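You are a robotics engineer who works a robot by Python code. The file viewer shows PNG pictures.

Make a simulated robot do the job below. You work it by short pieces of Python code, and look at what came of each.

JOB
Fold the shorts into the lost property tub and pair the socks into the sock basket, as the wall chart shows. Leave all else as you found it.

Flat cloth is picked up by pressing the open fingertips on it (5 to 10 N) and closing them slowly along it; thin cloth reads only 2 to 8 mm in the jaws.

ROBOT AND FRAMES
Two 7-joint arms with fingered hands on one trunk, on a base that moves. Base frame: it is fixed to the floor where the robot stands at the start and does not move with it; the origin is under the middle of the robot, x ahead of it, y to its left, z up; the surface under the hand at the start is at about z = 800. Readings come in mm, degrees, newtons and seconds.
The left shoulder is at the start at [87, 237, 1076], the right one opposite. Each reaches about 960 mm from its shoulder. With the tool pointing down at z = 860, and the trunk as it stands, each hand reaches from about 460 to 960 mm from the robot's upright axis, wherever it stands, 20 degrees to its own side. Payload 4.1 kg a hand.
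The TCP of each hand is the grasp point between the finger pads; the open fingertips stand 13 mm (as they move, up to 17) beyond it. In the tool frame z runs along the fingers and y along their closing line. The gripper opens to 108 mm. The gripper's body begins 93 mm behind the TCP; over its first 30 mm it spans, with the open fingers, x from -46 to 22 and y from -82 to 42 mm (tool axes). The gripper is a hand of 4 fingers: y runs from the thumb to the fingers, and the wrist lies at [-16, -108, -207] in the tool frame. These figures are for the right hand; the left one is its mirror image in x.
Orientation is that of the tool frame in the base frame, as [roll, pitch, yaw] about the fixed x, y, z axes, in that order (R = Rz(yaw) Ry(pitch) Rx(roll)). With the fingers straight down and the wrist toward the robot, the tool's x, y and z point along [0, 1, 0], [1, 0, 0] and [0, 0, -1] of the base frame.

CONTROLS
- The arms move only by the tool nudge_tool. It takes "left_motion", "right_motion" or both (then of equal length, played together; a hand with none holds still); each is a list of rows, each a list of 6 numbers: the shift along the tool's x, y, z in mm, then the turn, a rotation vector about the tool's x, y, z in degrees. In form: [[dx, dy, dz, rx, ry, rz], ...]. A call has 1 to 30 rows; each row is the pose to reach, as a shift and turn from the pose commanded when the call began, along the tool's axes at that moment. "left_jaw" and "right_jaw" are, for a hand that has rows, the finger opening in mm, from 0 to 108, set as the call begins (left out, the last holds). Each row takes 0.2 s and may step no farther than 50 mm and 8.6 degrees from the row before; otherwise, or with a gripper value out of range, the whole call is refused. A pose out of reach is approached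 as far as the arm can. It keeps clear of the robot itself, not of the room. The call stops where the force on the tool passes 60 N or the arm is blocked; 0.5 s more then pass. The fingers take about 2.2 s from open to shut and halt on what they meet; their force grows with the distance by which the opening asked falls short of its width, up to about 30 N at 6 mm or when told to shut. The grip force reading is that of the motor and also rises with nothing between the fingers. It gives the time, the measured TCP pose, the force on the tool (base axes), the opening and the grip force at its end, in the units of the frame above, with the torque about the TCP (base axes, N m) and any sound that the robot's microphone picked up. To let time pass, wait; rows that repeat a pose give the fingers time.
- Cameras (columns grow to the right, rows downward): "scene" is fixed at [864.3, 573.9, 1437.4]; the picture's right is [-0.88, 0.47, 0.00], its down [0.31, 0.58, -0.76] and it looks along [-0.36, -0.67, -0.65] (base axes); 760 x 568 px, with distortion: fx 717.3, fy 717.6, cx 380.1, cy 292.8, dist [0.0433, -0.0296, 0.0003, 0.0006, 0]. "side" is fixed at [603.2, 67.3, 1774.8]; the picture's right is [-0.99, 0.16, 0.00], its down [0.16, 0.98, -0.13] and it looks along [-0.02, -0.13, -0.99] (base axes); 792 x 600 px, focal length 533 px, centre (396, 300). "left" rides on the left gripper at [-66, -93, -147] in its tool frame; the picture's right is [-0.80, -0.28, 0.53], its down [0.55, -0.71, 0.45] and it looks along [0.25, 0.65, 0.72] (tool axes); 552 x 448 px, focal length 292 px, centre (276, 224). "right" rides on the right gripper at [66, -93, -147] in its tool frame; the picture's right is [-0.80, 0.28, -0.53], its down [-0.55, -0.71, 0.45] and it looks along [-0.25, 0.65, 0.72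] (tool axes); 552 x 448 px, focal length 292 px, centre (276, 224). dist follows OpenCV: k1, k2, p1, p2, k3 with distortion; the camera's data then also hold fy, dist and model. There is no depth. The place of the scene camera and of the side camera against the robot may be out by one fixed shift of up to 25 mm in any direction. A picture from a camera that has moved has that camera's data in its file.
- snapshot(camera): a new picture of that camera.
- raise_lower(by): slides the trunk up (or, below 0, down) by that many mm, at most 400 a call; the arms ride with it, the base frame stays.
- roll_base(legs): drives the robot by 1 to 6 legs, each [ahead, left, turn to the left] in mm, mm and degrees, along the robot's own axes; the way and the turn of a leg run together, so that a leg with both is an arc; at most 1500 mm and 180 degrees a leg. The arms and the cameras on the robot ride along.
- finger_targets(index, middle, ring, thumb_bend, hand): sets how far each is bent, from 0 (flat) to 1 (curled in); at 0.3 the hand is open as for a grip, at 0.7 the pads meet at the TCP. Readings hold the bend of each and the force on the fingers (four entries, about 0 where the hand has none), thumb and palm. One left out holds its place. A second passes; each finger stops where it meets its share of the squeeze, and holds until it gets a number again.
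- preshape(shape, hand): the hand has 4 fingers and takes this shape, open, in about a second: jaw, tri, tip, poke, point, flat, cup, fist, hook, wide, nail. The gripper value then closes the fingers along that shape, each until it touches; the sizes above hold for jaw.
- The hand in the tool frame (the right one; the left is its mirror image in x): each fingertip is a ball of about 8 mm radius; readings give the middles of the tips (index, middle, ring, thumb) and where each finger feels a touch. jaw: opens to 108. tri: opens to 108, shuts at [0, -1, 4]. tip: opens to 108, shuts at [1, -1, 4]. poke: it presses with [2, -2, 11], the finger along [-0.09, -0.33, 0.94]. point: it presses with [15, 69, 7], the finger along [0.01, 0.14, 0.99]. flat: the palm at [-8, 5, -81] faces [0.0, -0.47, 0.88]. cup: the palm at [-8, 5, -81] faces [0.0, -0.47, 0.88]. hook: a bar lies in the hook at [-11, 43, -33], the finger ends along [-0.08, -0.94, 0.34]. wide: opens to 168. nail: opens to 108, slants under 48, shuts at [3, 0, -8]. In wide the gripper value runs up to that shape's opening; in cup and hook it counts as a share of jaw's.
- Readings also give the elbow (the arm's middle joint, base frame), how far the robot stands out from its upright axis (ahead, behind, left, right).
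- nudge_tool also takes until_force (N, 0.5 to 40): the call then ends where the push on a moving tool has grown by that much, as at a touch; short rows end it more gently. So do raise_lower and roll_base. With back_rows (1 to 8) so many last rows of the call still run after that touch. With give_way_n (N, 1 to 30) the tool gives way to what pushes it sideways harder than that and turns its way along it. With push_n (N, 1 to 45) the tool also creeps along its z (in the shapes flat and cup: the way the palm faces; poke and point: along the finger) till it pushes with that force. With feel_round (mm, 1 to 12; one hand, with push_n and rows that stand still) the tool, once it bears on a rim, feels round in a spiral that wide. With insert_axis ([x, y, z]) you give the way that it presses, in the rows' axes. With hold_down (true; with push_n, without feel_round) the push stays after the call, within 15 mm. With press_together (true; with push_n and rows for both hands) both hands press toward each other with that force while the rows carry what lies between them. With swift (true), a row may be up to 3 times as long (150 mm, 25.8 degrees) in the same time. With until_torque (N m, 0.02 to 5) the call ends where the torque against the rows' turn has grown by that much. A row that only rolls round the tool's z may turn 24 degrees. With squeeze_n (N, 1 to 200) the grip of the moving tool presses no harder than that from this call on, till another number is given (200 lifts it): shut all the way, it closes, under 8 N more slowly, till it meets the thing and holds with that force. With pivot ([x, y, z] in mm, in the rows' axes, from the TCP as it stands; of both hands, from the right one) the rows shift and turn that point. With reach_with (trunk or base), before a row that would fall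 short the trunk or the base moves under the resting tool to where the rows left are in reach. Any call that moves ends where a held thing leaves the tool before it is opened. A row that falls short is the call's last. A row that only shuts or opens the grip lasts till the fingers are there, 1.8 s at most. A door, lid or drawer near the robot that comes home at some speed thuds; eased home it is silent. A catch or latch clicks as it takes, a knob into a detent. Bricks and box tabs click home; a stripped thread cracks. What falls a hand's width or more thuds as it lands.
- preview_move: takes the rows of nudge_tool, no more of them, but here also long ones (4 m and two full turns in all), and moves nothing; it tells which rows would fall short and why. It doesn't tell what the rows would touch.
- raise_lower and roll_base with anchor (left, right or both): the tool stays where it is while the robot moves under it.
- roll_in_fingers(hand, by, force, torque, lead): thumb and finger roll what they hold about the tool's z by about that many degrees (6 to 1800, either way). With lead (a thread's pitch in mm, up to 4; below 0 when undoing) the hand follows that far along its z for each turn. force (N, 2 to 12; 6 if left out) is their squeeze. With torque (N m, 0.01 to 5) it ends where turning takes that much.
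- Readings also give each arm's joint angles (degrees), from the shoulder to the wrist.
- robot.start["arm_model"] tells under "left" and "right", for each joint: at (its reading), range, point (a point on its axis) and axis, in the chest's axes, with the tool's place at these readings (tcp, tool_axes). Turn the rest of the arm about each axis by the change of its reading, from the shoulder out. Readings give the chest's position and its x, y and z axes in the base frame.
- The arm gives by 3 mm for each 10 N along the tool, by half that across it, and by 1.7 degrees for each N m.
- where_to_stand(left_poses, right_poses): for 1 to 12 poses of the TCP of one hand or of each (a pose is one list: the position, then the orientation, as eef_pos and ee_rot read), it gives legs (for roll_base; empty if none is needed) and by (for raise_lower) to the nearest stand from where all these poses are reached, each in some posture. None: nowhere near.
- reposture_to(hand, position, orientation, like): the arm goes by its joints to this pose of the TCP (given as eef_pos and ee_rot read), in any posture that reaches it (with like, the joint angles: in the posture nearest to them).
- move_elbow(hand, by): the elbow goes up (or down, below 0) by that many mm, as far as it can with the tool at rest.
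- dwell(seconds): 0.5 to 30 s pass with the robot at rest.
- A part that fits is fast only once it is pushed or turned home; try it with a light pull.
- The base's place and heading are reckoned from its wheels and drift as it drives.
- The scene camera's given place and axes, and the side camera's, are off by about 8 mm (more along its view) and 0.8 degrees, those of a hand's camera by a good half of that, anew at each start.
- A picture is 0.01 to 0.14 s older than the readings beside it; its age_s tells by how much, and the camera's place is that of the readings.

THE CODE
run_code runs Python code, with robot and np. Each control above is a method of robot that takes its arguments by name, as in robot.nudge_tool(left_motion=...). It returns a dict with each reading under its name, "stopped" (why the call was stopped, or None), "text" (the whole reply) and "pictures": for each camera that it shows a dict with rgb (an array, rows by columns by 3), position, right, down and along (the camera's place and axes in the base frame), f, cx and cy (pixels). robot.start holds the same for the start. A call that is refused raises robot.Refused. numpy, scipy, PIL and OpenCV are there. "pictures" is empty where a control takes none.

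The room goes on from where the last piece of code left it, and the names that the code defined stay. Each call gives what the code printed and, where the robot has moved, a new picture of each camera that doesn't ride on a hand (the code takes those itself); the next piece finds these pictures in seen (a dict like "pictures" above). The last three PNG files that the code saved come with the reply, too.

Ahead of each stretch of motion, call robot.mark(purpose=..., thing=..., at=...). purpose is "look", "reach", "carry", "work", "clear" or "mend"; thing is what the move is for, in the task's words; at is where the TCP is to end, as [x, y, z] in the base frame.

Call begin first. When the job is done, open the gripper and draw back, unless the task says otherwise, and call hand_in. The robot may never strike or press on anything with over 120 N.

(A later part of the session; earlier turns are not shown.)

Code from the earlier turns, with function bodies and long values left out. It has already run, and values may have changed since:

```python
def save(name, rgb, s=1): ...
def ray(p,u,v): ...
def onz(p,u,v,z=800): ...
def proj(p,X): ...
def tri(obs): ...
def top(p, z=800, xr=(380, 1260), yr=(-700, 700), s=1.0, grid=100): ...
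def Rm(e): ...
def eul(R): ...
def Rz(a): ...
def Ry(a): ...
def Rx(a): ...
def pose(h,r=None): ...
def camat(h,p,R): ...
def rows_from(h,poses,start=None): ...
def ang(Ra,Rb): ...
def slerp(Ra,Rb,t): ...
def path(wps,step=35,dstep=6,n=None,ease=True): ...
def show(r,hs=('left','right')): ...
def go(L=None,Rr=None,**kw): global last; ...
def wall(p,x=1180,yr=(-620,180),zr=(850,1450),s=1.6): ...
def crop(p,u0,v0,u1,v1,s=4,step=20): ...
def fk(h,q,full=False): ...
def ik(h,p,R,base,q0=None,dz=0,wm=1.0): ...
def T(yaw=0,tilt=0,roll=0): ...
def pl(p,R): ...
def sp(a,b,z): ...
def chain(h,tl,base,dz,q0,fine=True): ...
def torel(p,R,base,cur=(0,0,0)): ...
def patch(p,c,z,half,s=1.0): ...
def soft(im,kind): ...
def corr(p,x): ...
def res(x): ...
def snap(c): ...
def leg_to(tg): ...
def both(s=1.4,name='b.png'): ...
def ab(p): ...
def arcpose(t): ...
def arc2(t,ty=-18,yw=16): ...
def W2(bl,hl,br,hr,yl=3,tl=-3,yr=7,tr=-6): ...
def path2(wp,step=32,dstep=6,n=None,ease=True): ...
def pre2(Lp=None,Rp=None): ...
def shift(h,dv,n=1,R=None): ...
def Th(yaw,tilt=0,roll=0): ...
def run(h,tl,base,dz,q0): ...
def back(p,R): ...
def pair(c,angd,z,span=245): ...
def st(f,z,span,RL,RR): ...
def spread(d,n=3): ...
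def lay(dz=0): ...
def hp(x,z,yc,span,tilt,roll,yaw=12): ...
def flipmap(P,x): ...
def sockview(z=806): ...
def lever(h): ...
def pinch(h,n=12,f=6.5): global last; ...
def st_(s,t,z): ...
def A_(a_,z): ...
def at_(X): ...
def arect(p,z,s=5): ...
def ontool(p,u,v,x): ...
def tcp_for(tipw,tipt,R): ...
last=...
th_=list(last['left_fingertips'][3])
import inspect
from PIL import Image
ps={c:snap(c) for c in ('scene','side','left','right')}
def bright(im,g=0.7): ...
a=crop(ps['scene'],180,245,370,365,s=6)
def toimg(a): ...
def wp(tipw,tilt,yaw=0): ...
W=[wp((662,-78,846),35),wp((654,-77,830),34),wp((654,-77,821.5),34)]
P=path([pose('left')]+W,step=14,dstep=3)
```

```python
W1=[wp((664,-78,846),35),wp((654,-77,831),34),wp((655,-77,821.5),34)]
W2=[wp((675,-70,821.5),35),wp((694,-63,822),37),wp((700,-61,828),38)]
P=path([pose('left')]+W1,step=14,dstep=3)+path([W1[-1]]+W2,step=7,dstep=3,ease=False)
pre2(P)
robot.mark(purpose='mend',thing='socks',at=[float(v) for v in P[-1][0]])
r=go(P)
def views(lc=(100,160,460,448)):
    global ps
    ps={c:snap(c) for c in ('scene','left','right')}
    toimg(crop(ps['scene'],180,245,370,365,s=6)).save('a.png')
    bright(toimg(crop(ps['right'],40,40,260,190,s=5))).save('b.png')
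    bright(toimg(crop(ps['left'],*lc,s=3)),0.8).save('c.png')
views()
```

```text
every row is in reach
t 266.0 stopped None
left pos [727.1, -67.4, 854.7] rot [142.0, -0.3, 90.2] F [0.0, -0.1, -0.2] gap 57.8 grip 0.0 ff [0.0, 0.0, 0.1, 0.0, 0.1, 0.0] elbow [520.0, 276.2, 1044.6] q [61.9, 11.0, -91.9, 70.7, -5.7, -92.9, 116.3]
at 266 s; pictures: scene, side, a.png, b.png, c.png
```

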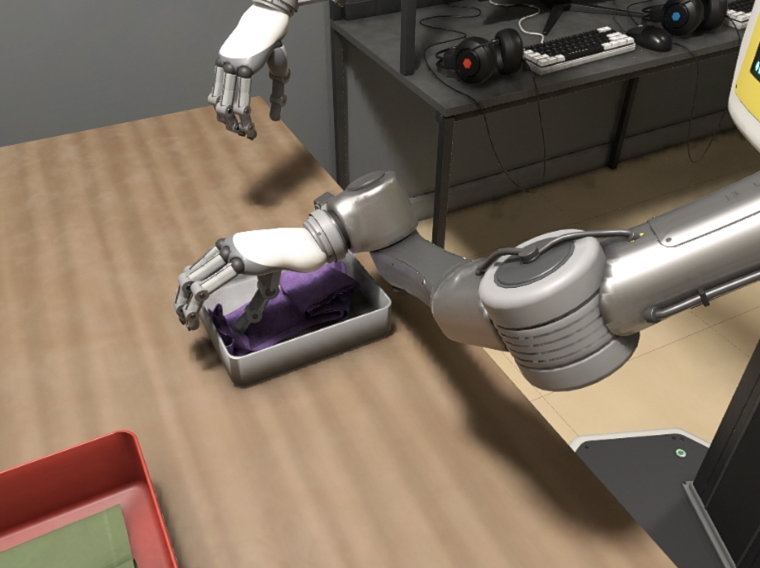

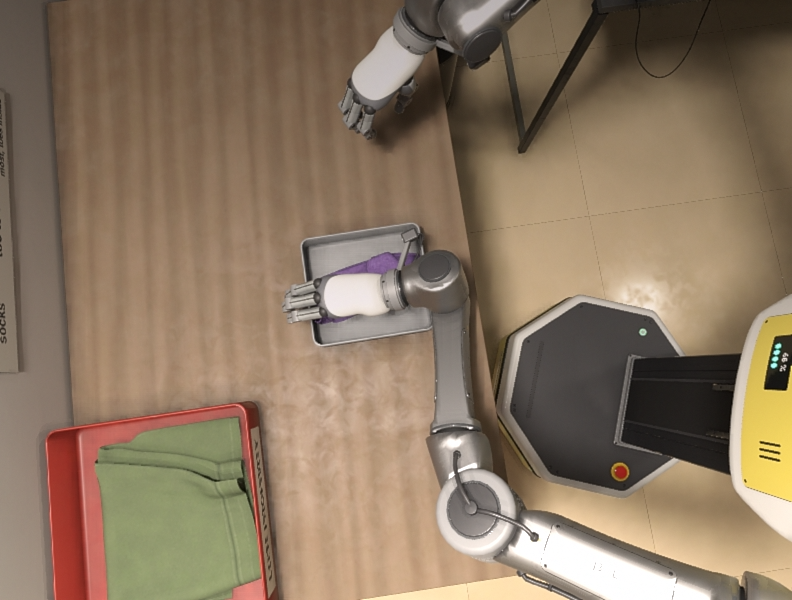

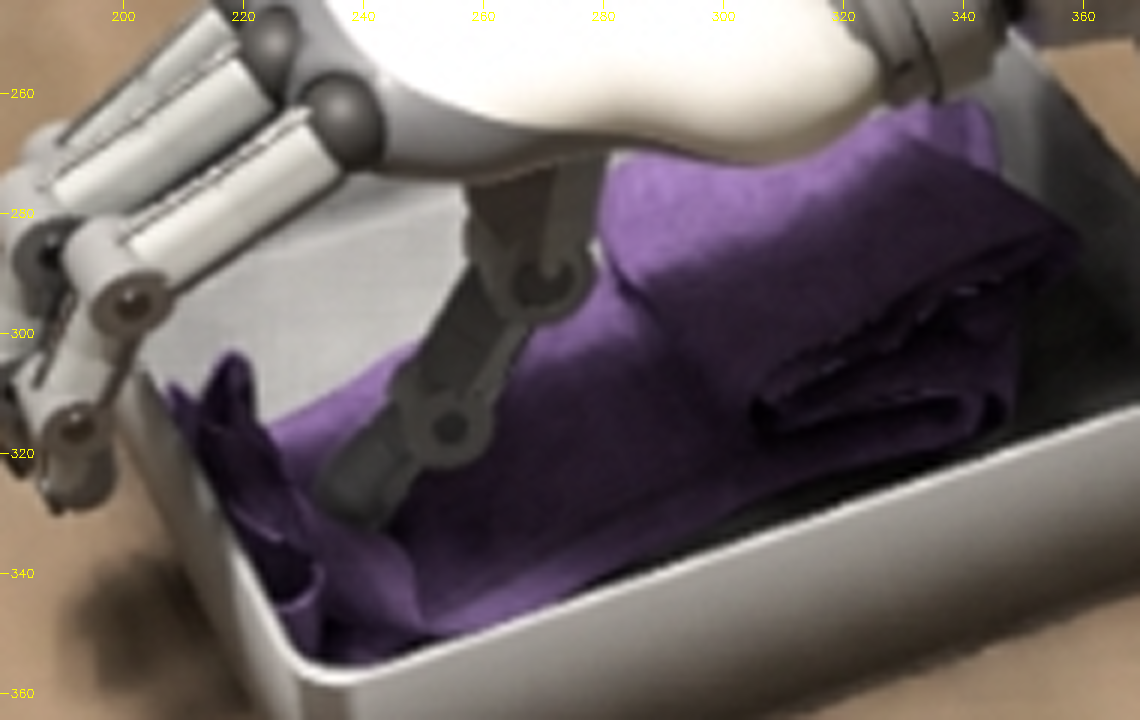

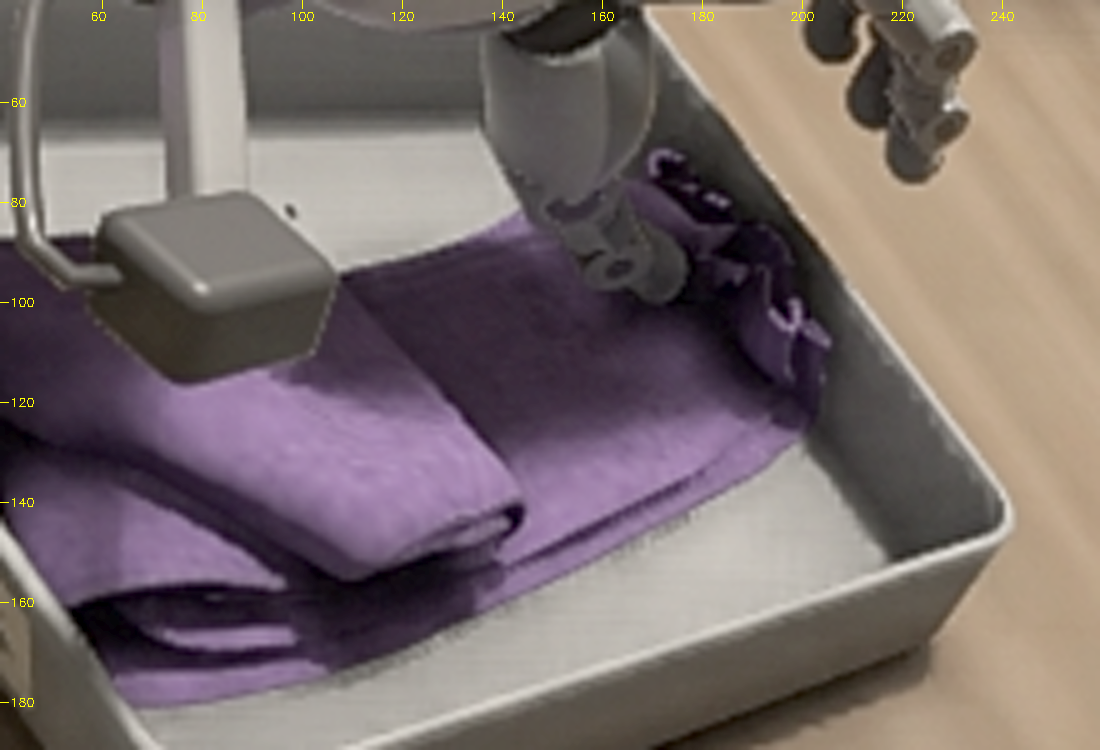

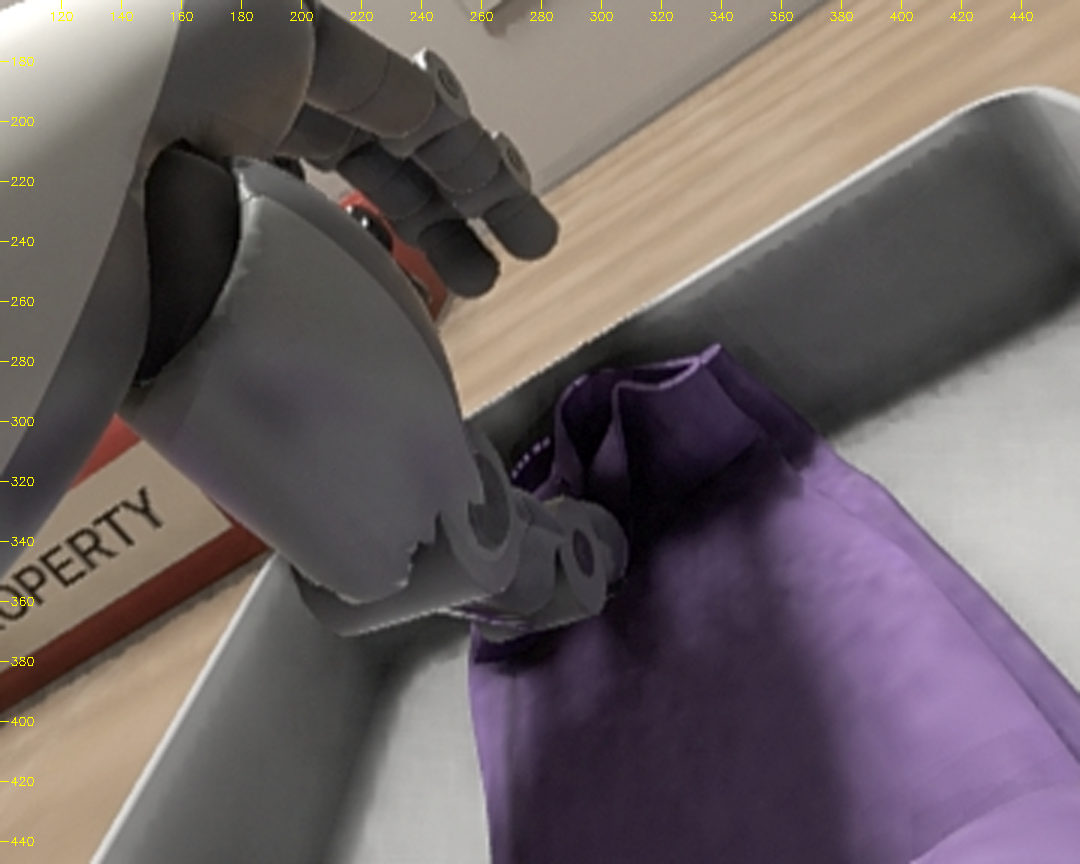

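```python
def avg(c,n=6):
    q=[snap(c) for _ in range(n)]
    p=dict(q[0]); p['rgb']=np.mean([x['rgb'] for x in q],0).astype(np.uint8); return p
ps={c:avg(c) for c in ('scene','left','right','side')}
bright(toimg(crop(ps['scene'],195,290,285,362,s=12,step=10)),0.55).save('a.png')
bright(toimg(crop(ps['right'],130,55,220,135,s=11,step=10)),0.55).save('b.png')
bright(toimg(top(ps['side'],z=830,xr=(640,760),yr=(-140,20),s=6,grid=20)),0.7).save('c.png')
```

```text
at 266 s; pictures: a.png, b.png, c.png
```

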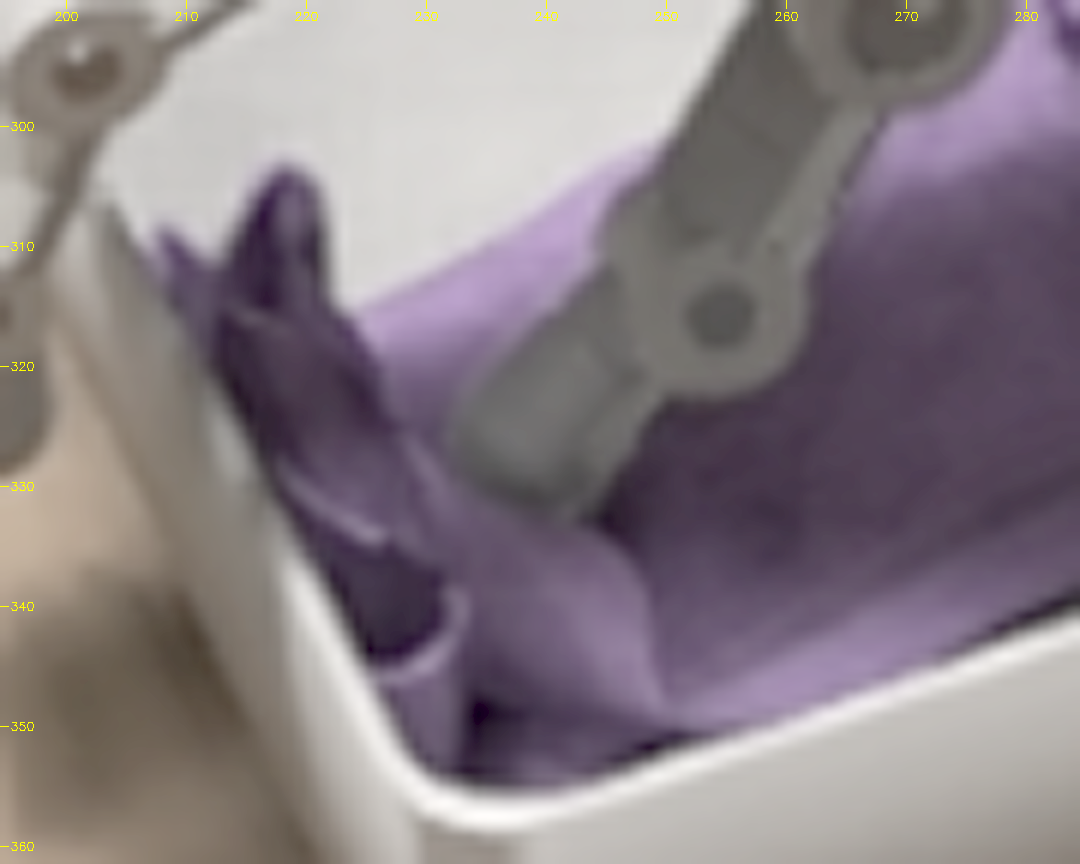

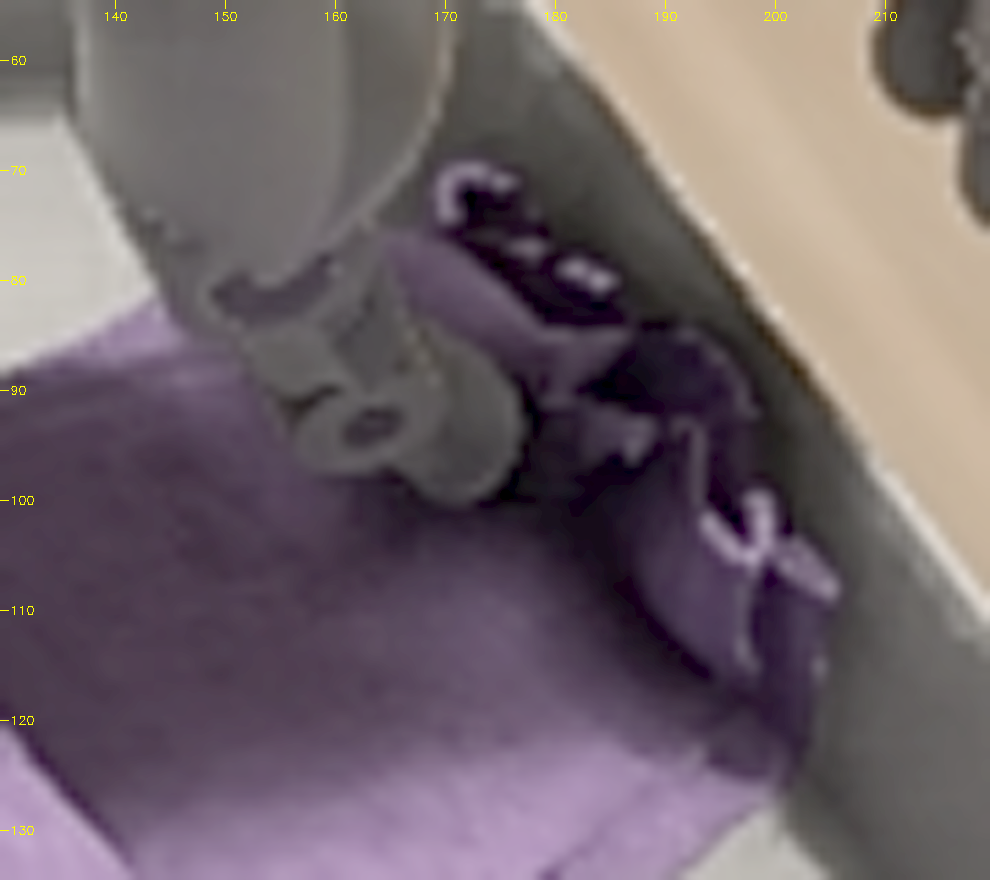

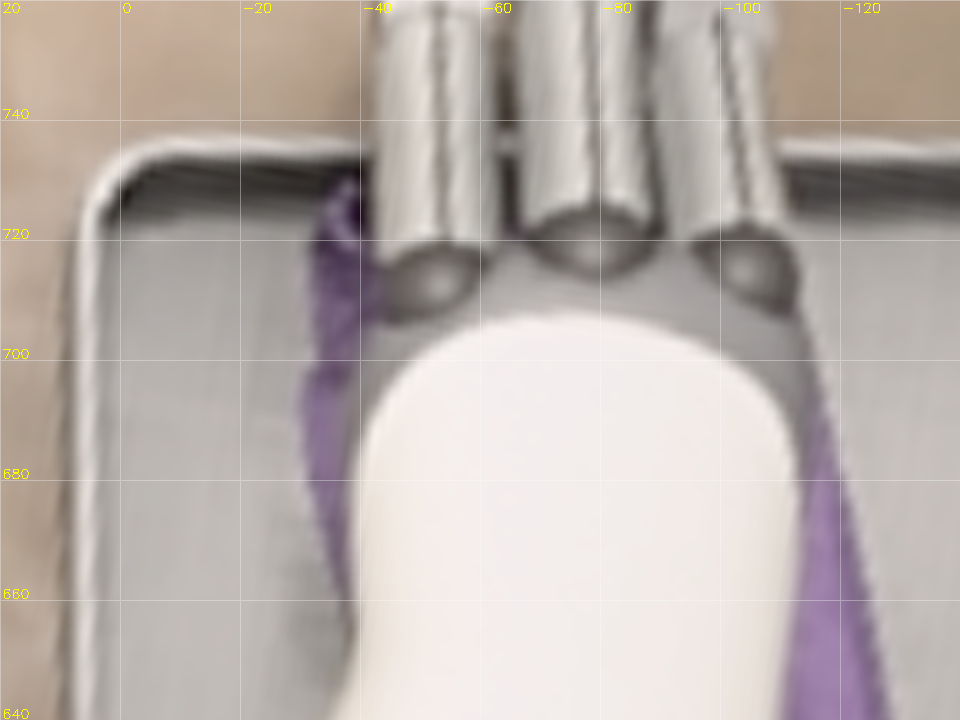

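```python
W1=[wp((704,-51,827),38),wp((709,-46,835),38),wp((709,-46,850),38)]
W2=[wp((690,-58,860),37),wp((662,-76,848),35),wp((655,-78,828),34)]
P=path([pose('left')]+W1,step=7,dstep=3,ease=False)+path([W1[-1]]+W2,step=15,dstep=3)
pre2(P)
robot.mark(purpose='mend',thing='socks',at=[float(v) for v in P[-1][0]])
r=go(P)
views()
```

```text
every row is in reach
t 269.1 stopped None
left pos [684.1, -83.1, 849.4] rot [146.2, 0.1, 90.1] F [0.3, -0.7, 0.0] gap 57.8 grip 0.0 ff [0.1, 0.1, 0.0, 0.1, 0.0, 0.0] elbow [506.5, 264.5, 1033.4] q [60.5, 8.4, -89.4, 73.8, -4.3, -96.6, 114.3]
at 269 s; pictures: scene, side, a.png, b.png, c.png
```

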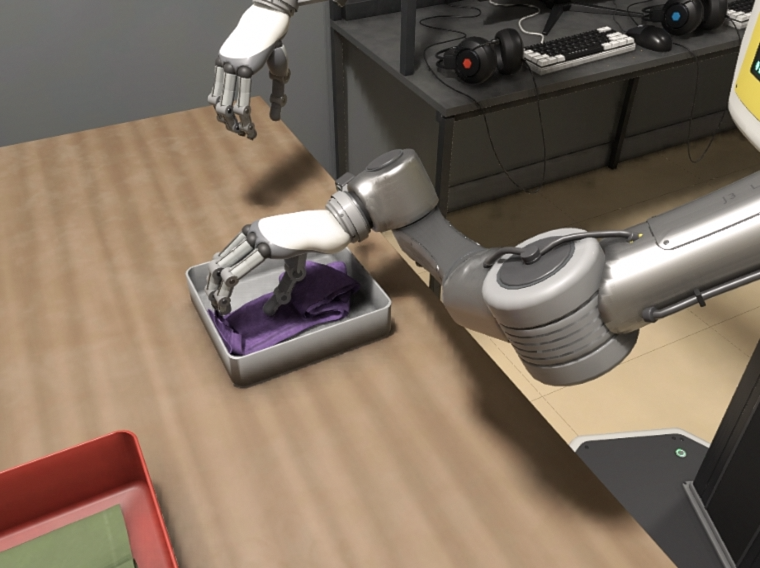

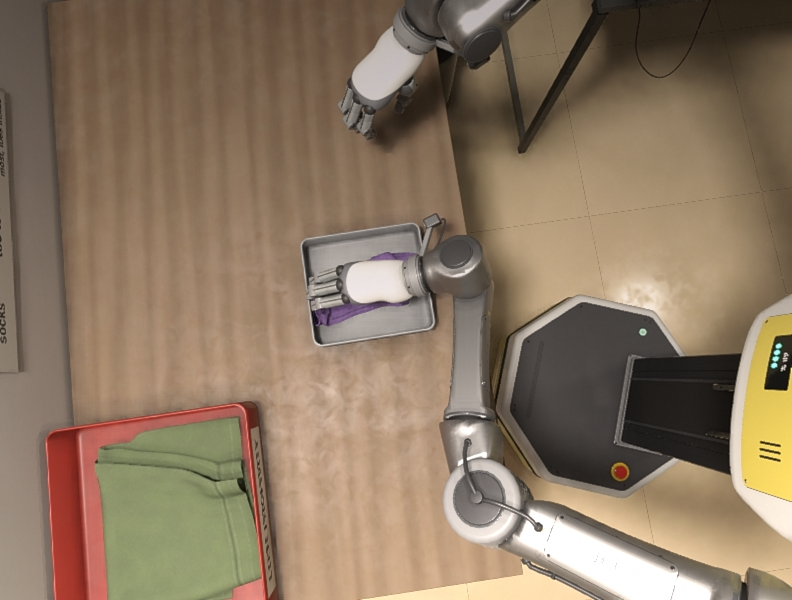

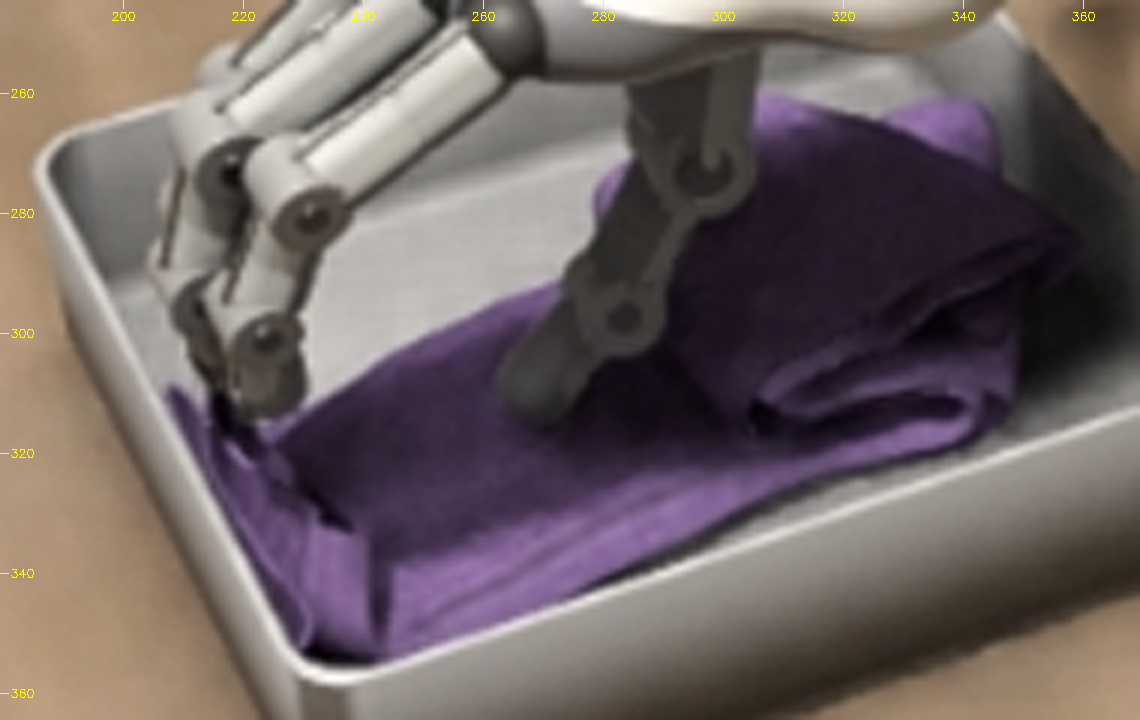

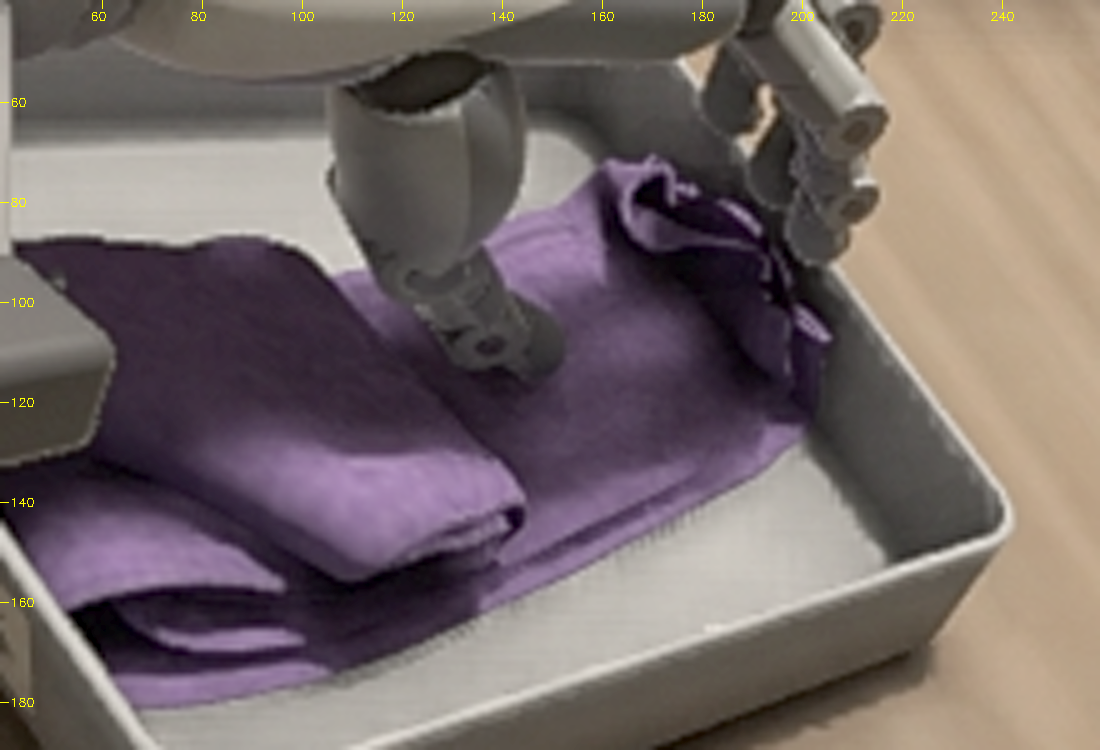

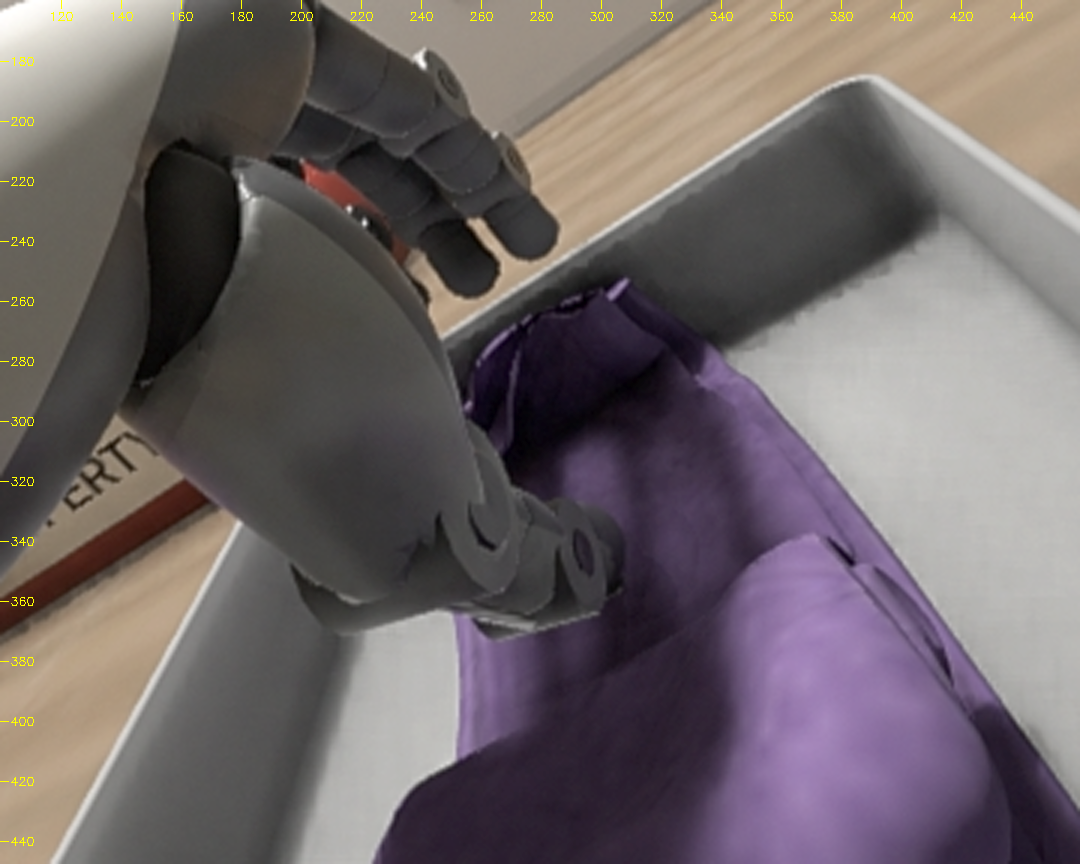

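```python
th80=[5.7,-47.6,2.7]
def wq(tipw,tilt,t=th80,yaw=0):
    R=T(yaw,tilt); return (tcp_for(np.array(tipw,float),t,R),R)
W1=[wq((657,-78,827),39),wq((657,-78,822),39)]
P=path([pose('left')]+W1,step=5,dstep=2)+[wq((657,-78,z),39) for z in np.arange(821,810,-1.0)]
pre2(P)
robot.mark(purpose='reach',thing='socks',at=[float(v) for v in wq((657,-78,815),39)[0]])
r=go(P,left_jaw=80,until_force=2.0)
def tips(h='left'):
    p,R=pose(h); t=np.array(last[h+'_fingertips']); return np.round(p+t@R.T,1)
print(tips())
```

```text
every row is in reach
t 272.0 stopped stopped in row 12 (left hand): the force on the tool changed by as much as was asked; the commanded pose now lies on the row's line, as far along as the tool got
left pos [692.2, -83.0, 849.4] rot [141.0, 0.1, 90.1] F [0.2, -0.8, 1.5] gap 79.1 grip 0.1 ff [0.1, 0.0, 0.0, 0.1, 0.0, 0.0] elbow [506.5, 259.8, 1037.7] q [61.0, 7.6, -92.7, 70.7, -7.1, -96.9, 117.0]
[[732.7 -92.1 875.7]
 [731.  -73.5 875. ]
 [729.5 -54.8 880.1]
 [656.8 -77.8 817.6]]
at 272 s; pictures: scene, side
```

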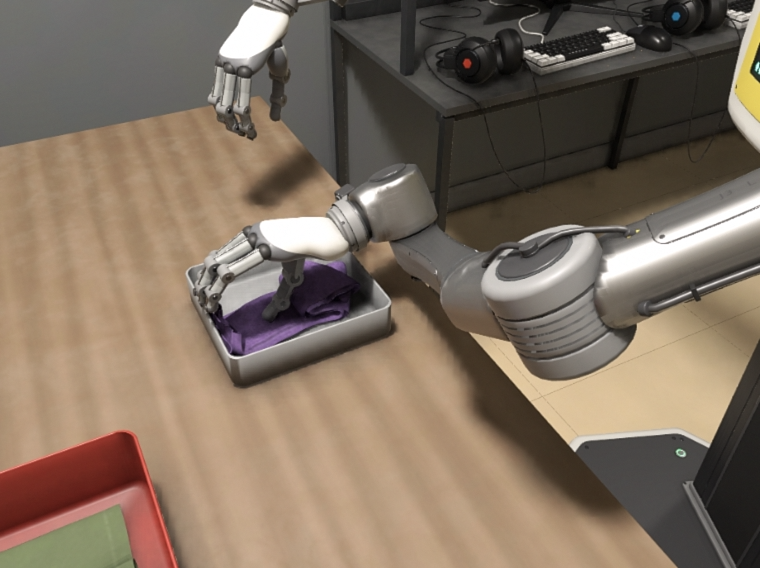

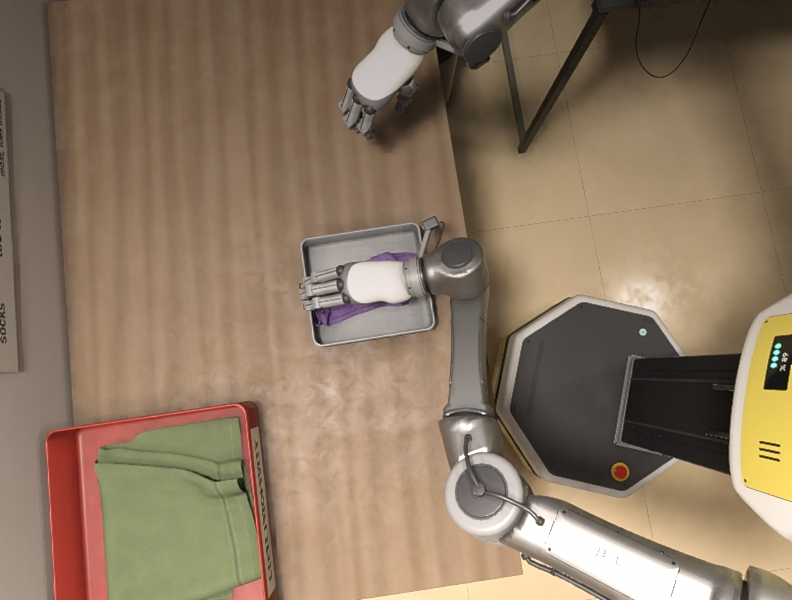

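```python
P=[wq((657,-78,816.3),39)]+[wq((x,-78,816.3),39) for x in (660,665,670,675,679)]
robot.mark(purpose='work',thing='socks',at=[float(v) for v in P[-1][0]])
r=go(P)
print(tips())
views()
```

```text
t 273.5 stopped None
left pos [713.9, -82.5, 849.4] rot [141.2, -0.1, 89.7] F [-0.2, 0.1, 2.8] gap 79.5 grip 0.1 ff [0.0, 0.0, 0.0, 0.0, 0.1, 0.1] elbow [507.5, 260.5, 1039.1] q [61.6, 8.0, -92.1, 68.0, -6.7, -93.3, 116.6]
[[754.4 -92.  875.6]
 [752.9 -73.3 874.9]
 [751.5 -54.7 880.1]
 [678.5 -77.  817.7]]
at 274 s; pictures: scene, side, a.png, b.png, c.png
```

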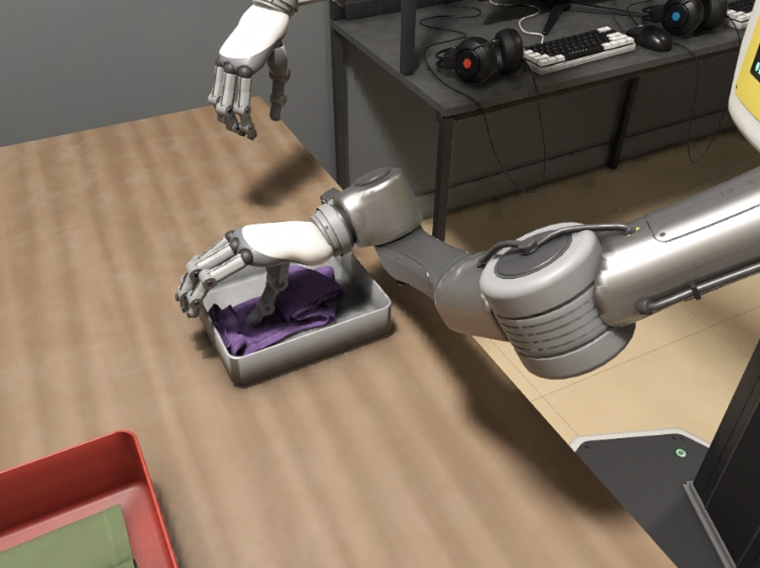

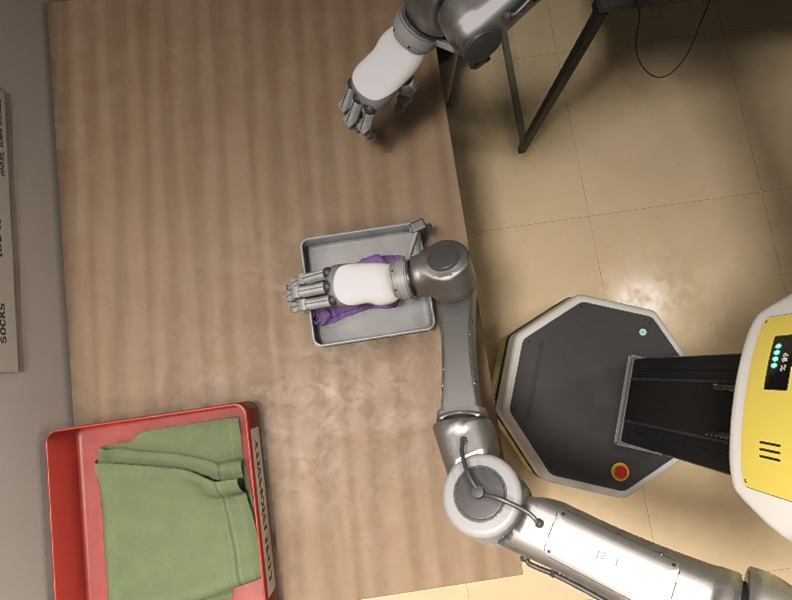

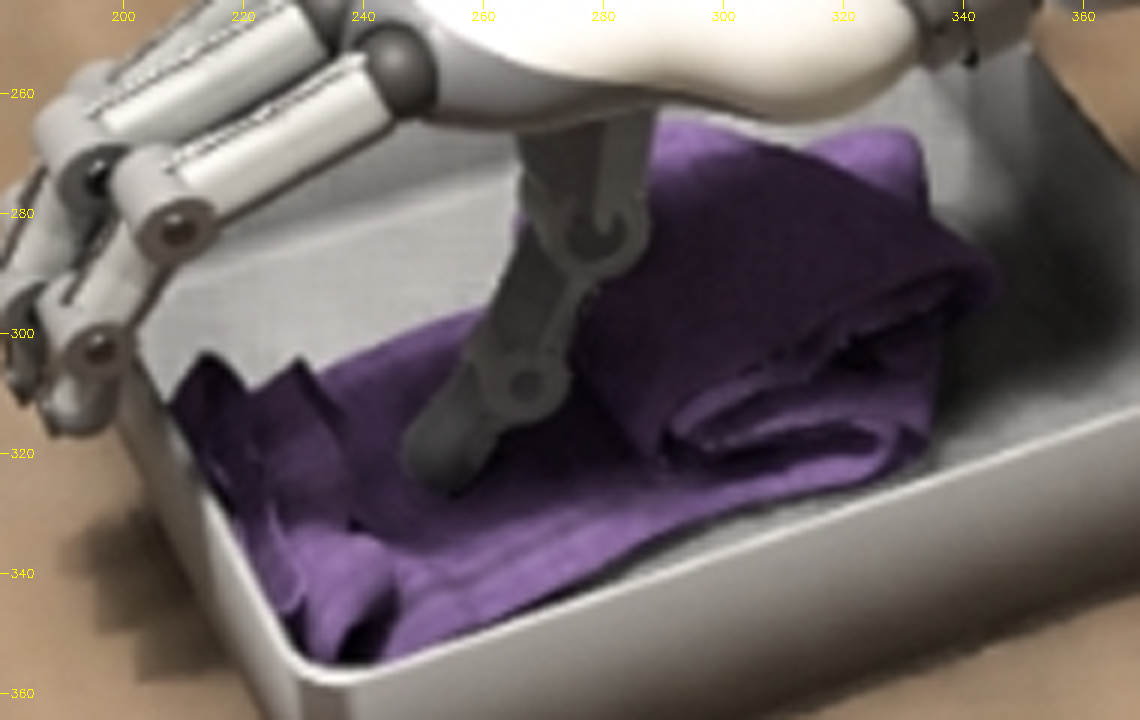

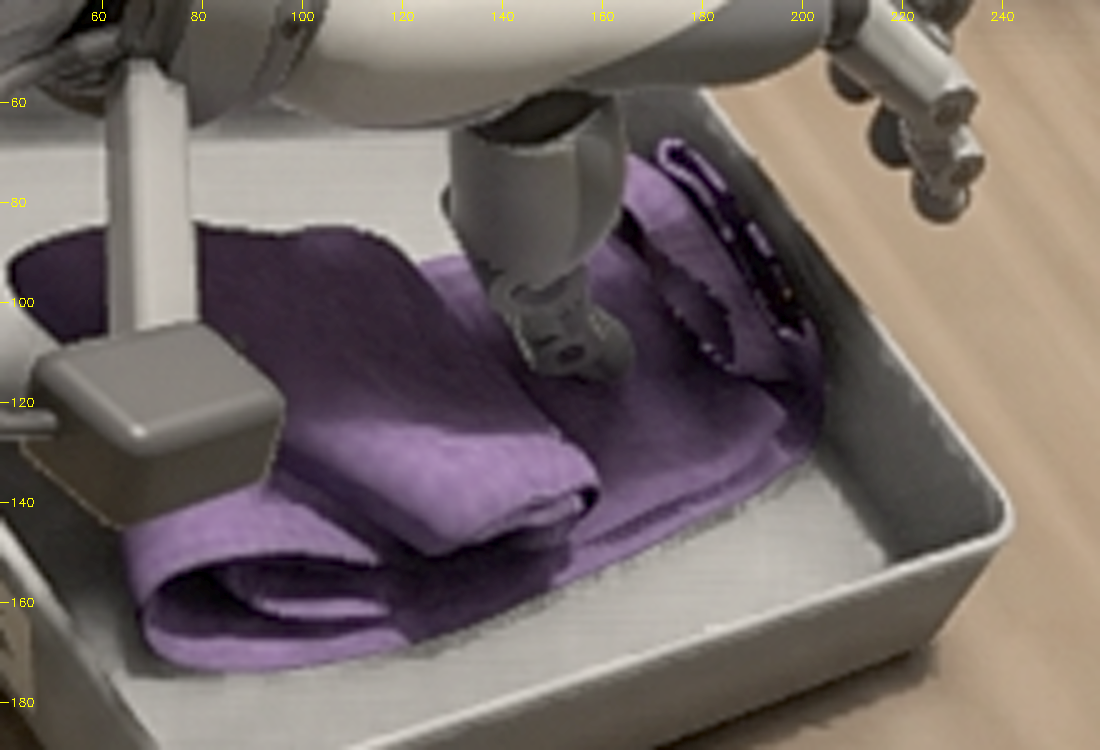

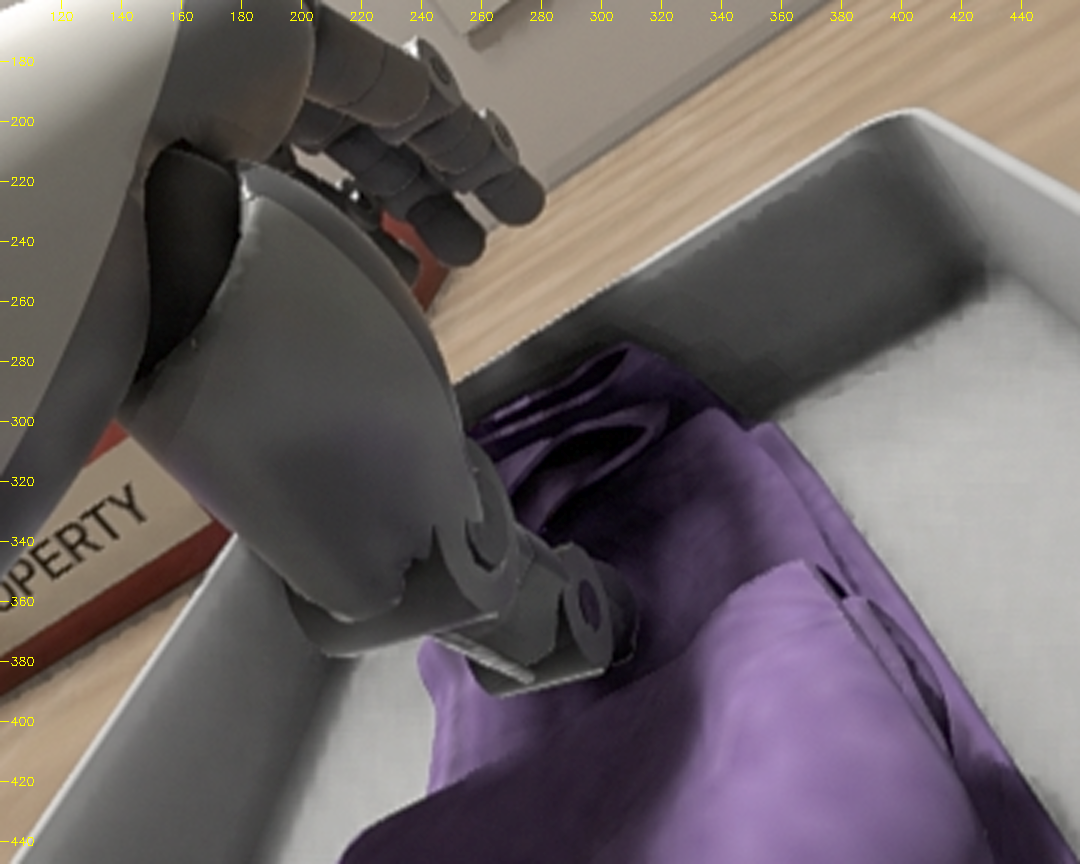

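```python
ps={c:avg(c) for c in ('scene','left','right','side')}
bright(toimg(crop(ps['scene'],195,290,285,362,s=12,step=10)),0.55).save('a.png')
bright(toimg(crop(ps['right'],130,55,220,145,s=11,step=10)),0.5).save('b.png')
bright(toimg(crop(ps['left'],230,250,400,400,s=6,step=10)),0.5).save('c.png')
```

```text
at 274 s; pictures: a.png, b.png, c.png
```

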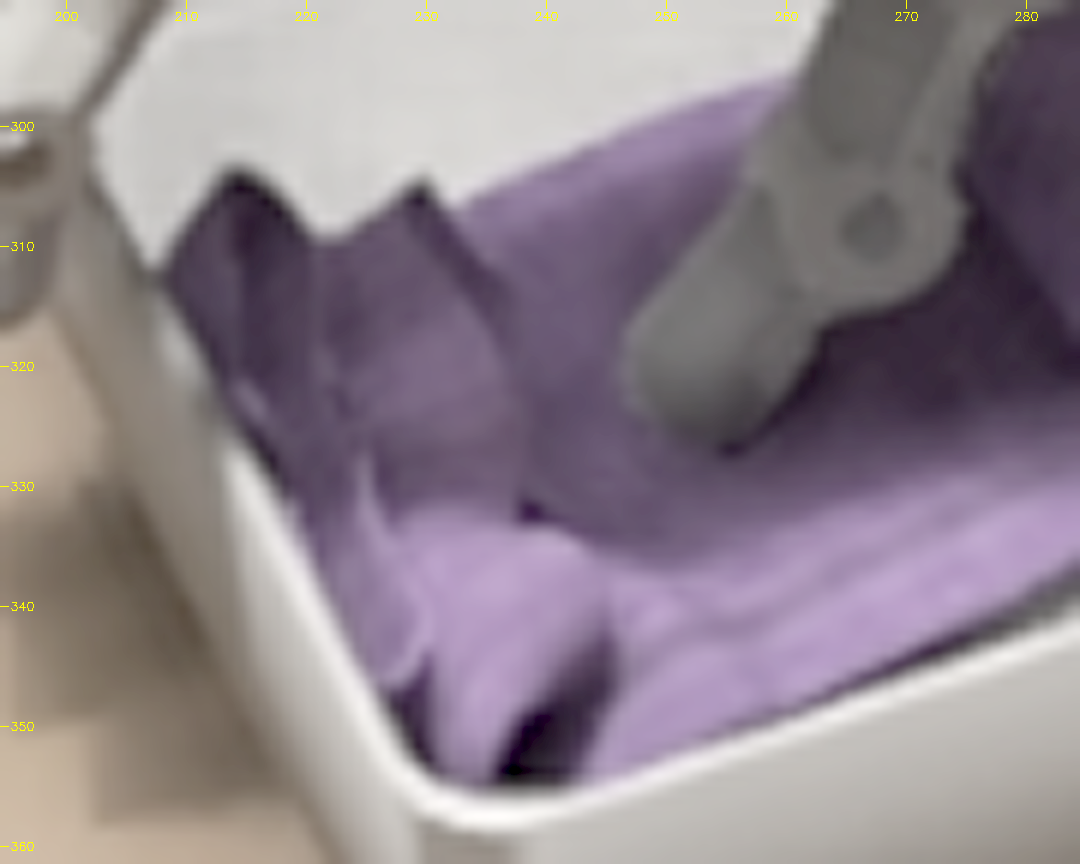

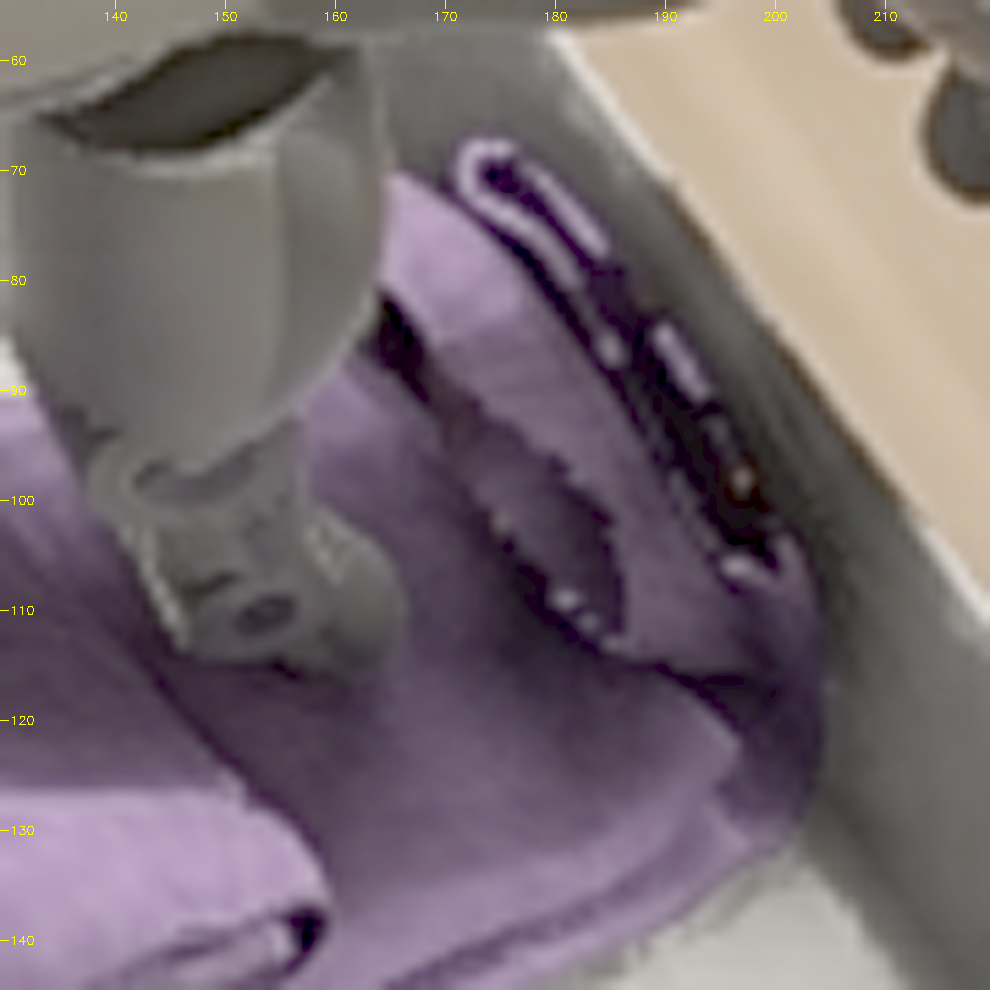

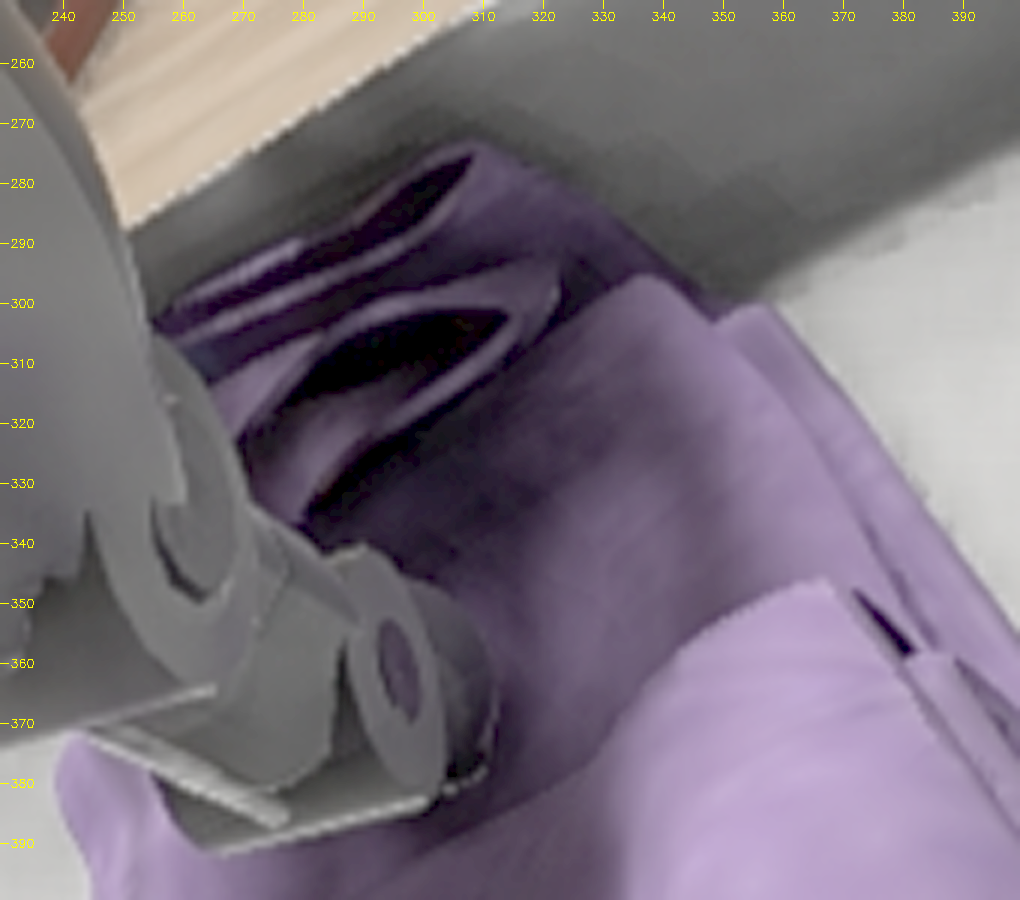

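```python
P=[wq((x,-77,816.6),39) for x in (683,688,693)]
robot.mark(purpose='work',thing='socks',at=[float(v) for v in P[-1][0]])
r=go(P)
print(tips())
def close_views():
    global ps
    ps={c:avg(c,4) for c in ('scene','left','right')}
    bright(toimg(crop(ps['scene'],185,265,325,365,s=8,step=10)),0.55).save('a.png')
    bright(toimg(crop(ps['right'],110,45,240,155,s=8,step=10)),0.5).save('b.png')
    bright(toimg(crop(ps['left'],200,190,420,420,s=4,step=20)),0.5).save('c.png')
close_views()
```

```text
t 274.9 stopped None
left pos [728.7, -84.1, 848.6] rot [141.3, -0.1, 89.7] F [-0.6, -1.3, 2.3] gap 80.3 grip 0.1 ff [0.0, 0.0, 0.1, 0.0, 0.0, 0.0] elbow [509.2, 261.9, 1040.1] q [62.0, 8.0, -91.8, 65.6, -6.4, -90.8, 116.5]
[[769.2 -93.6 874.7]
 [767.7 -74.9 874.1]
 [766.4 -56.3 879.2]
 [693.  -79.  816. ]]
at 275 s; pictures: scene, side, a.png, b.png, c.png
```

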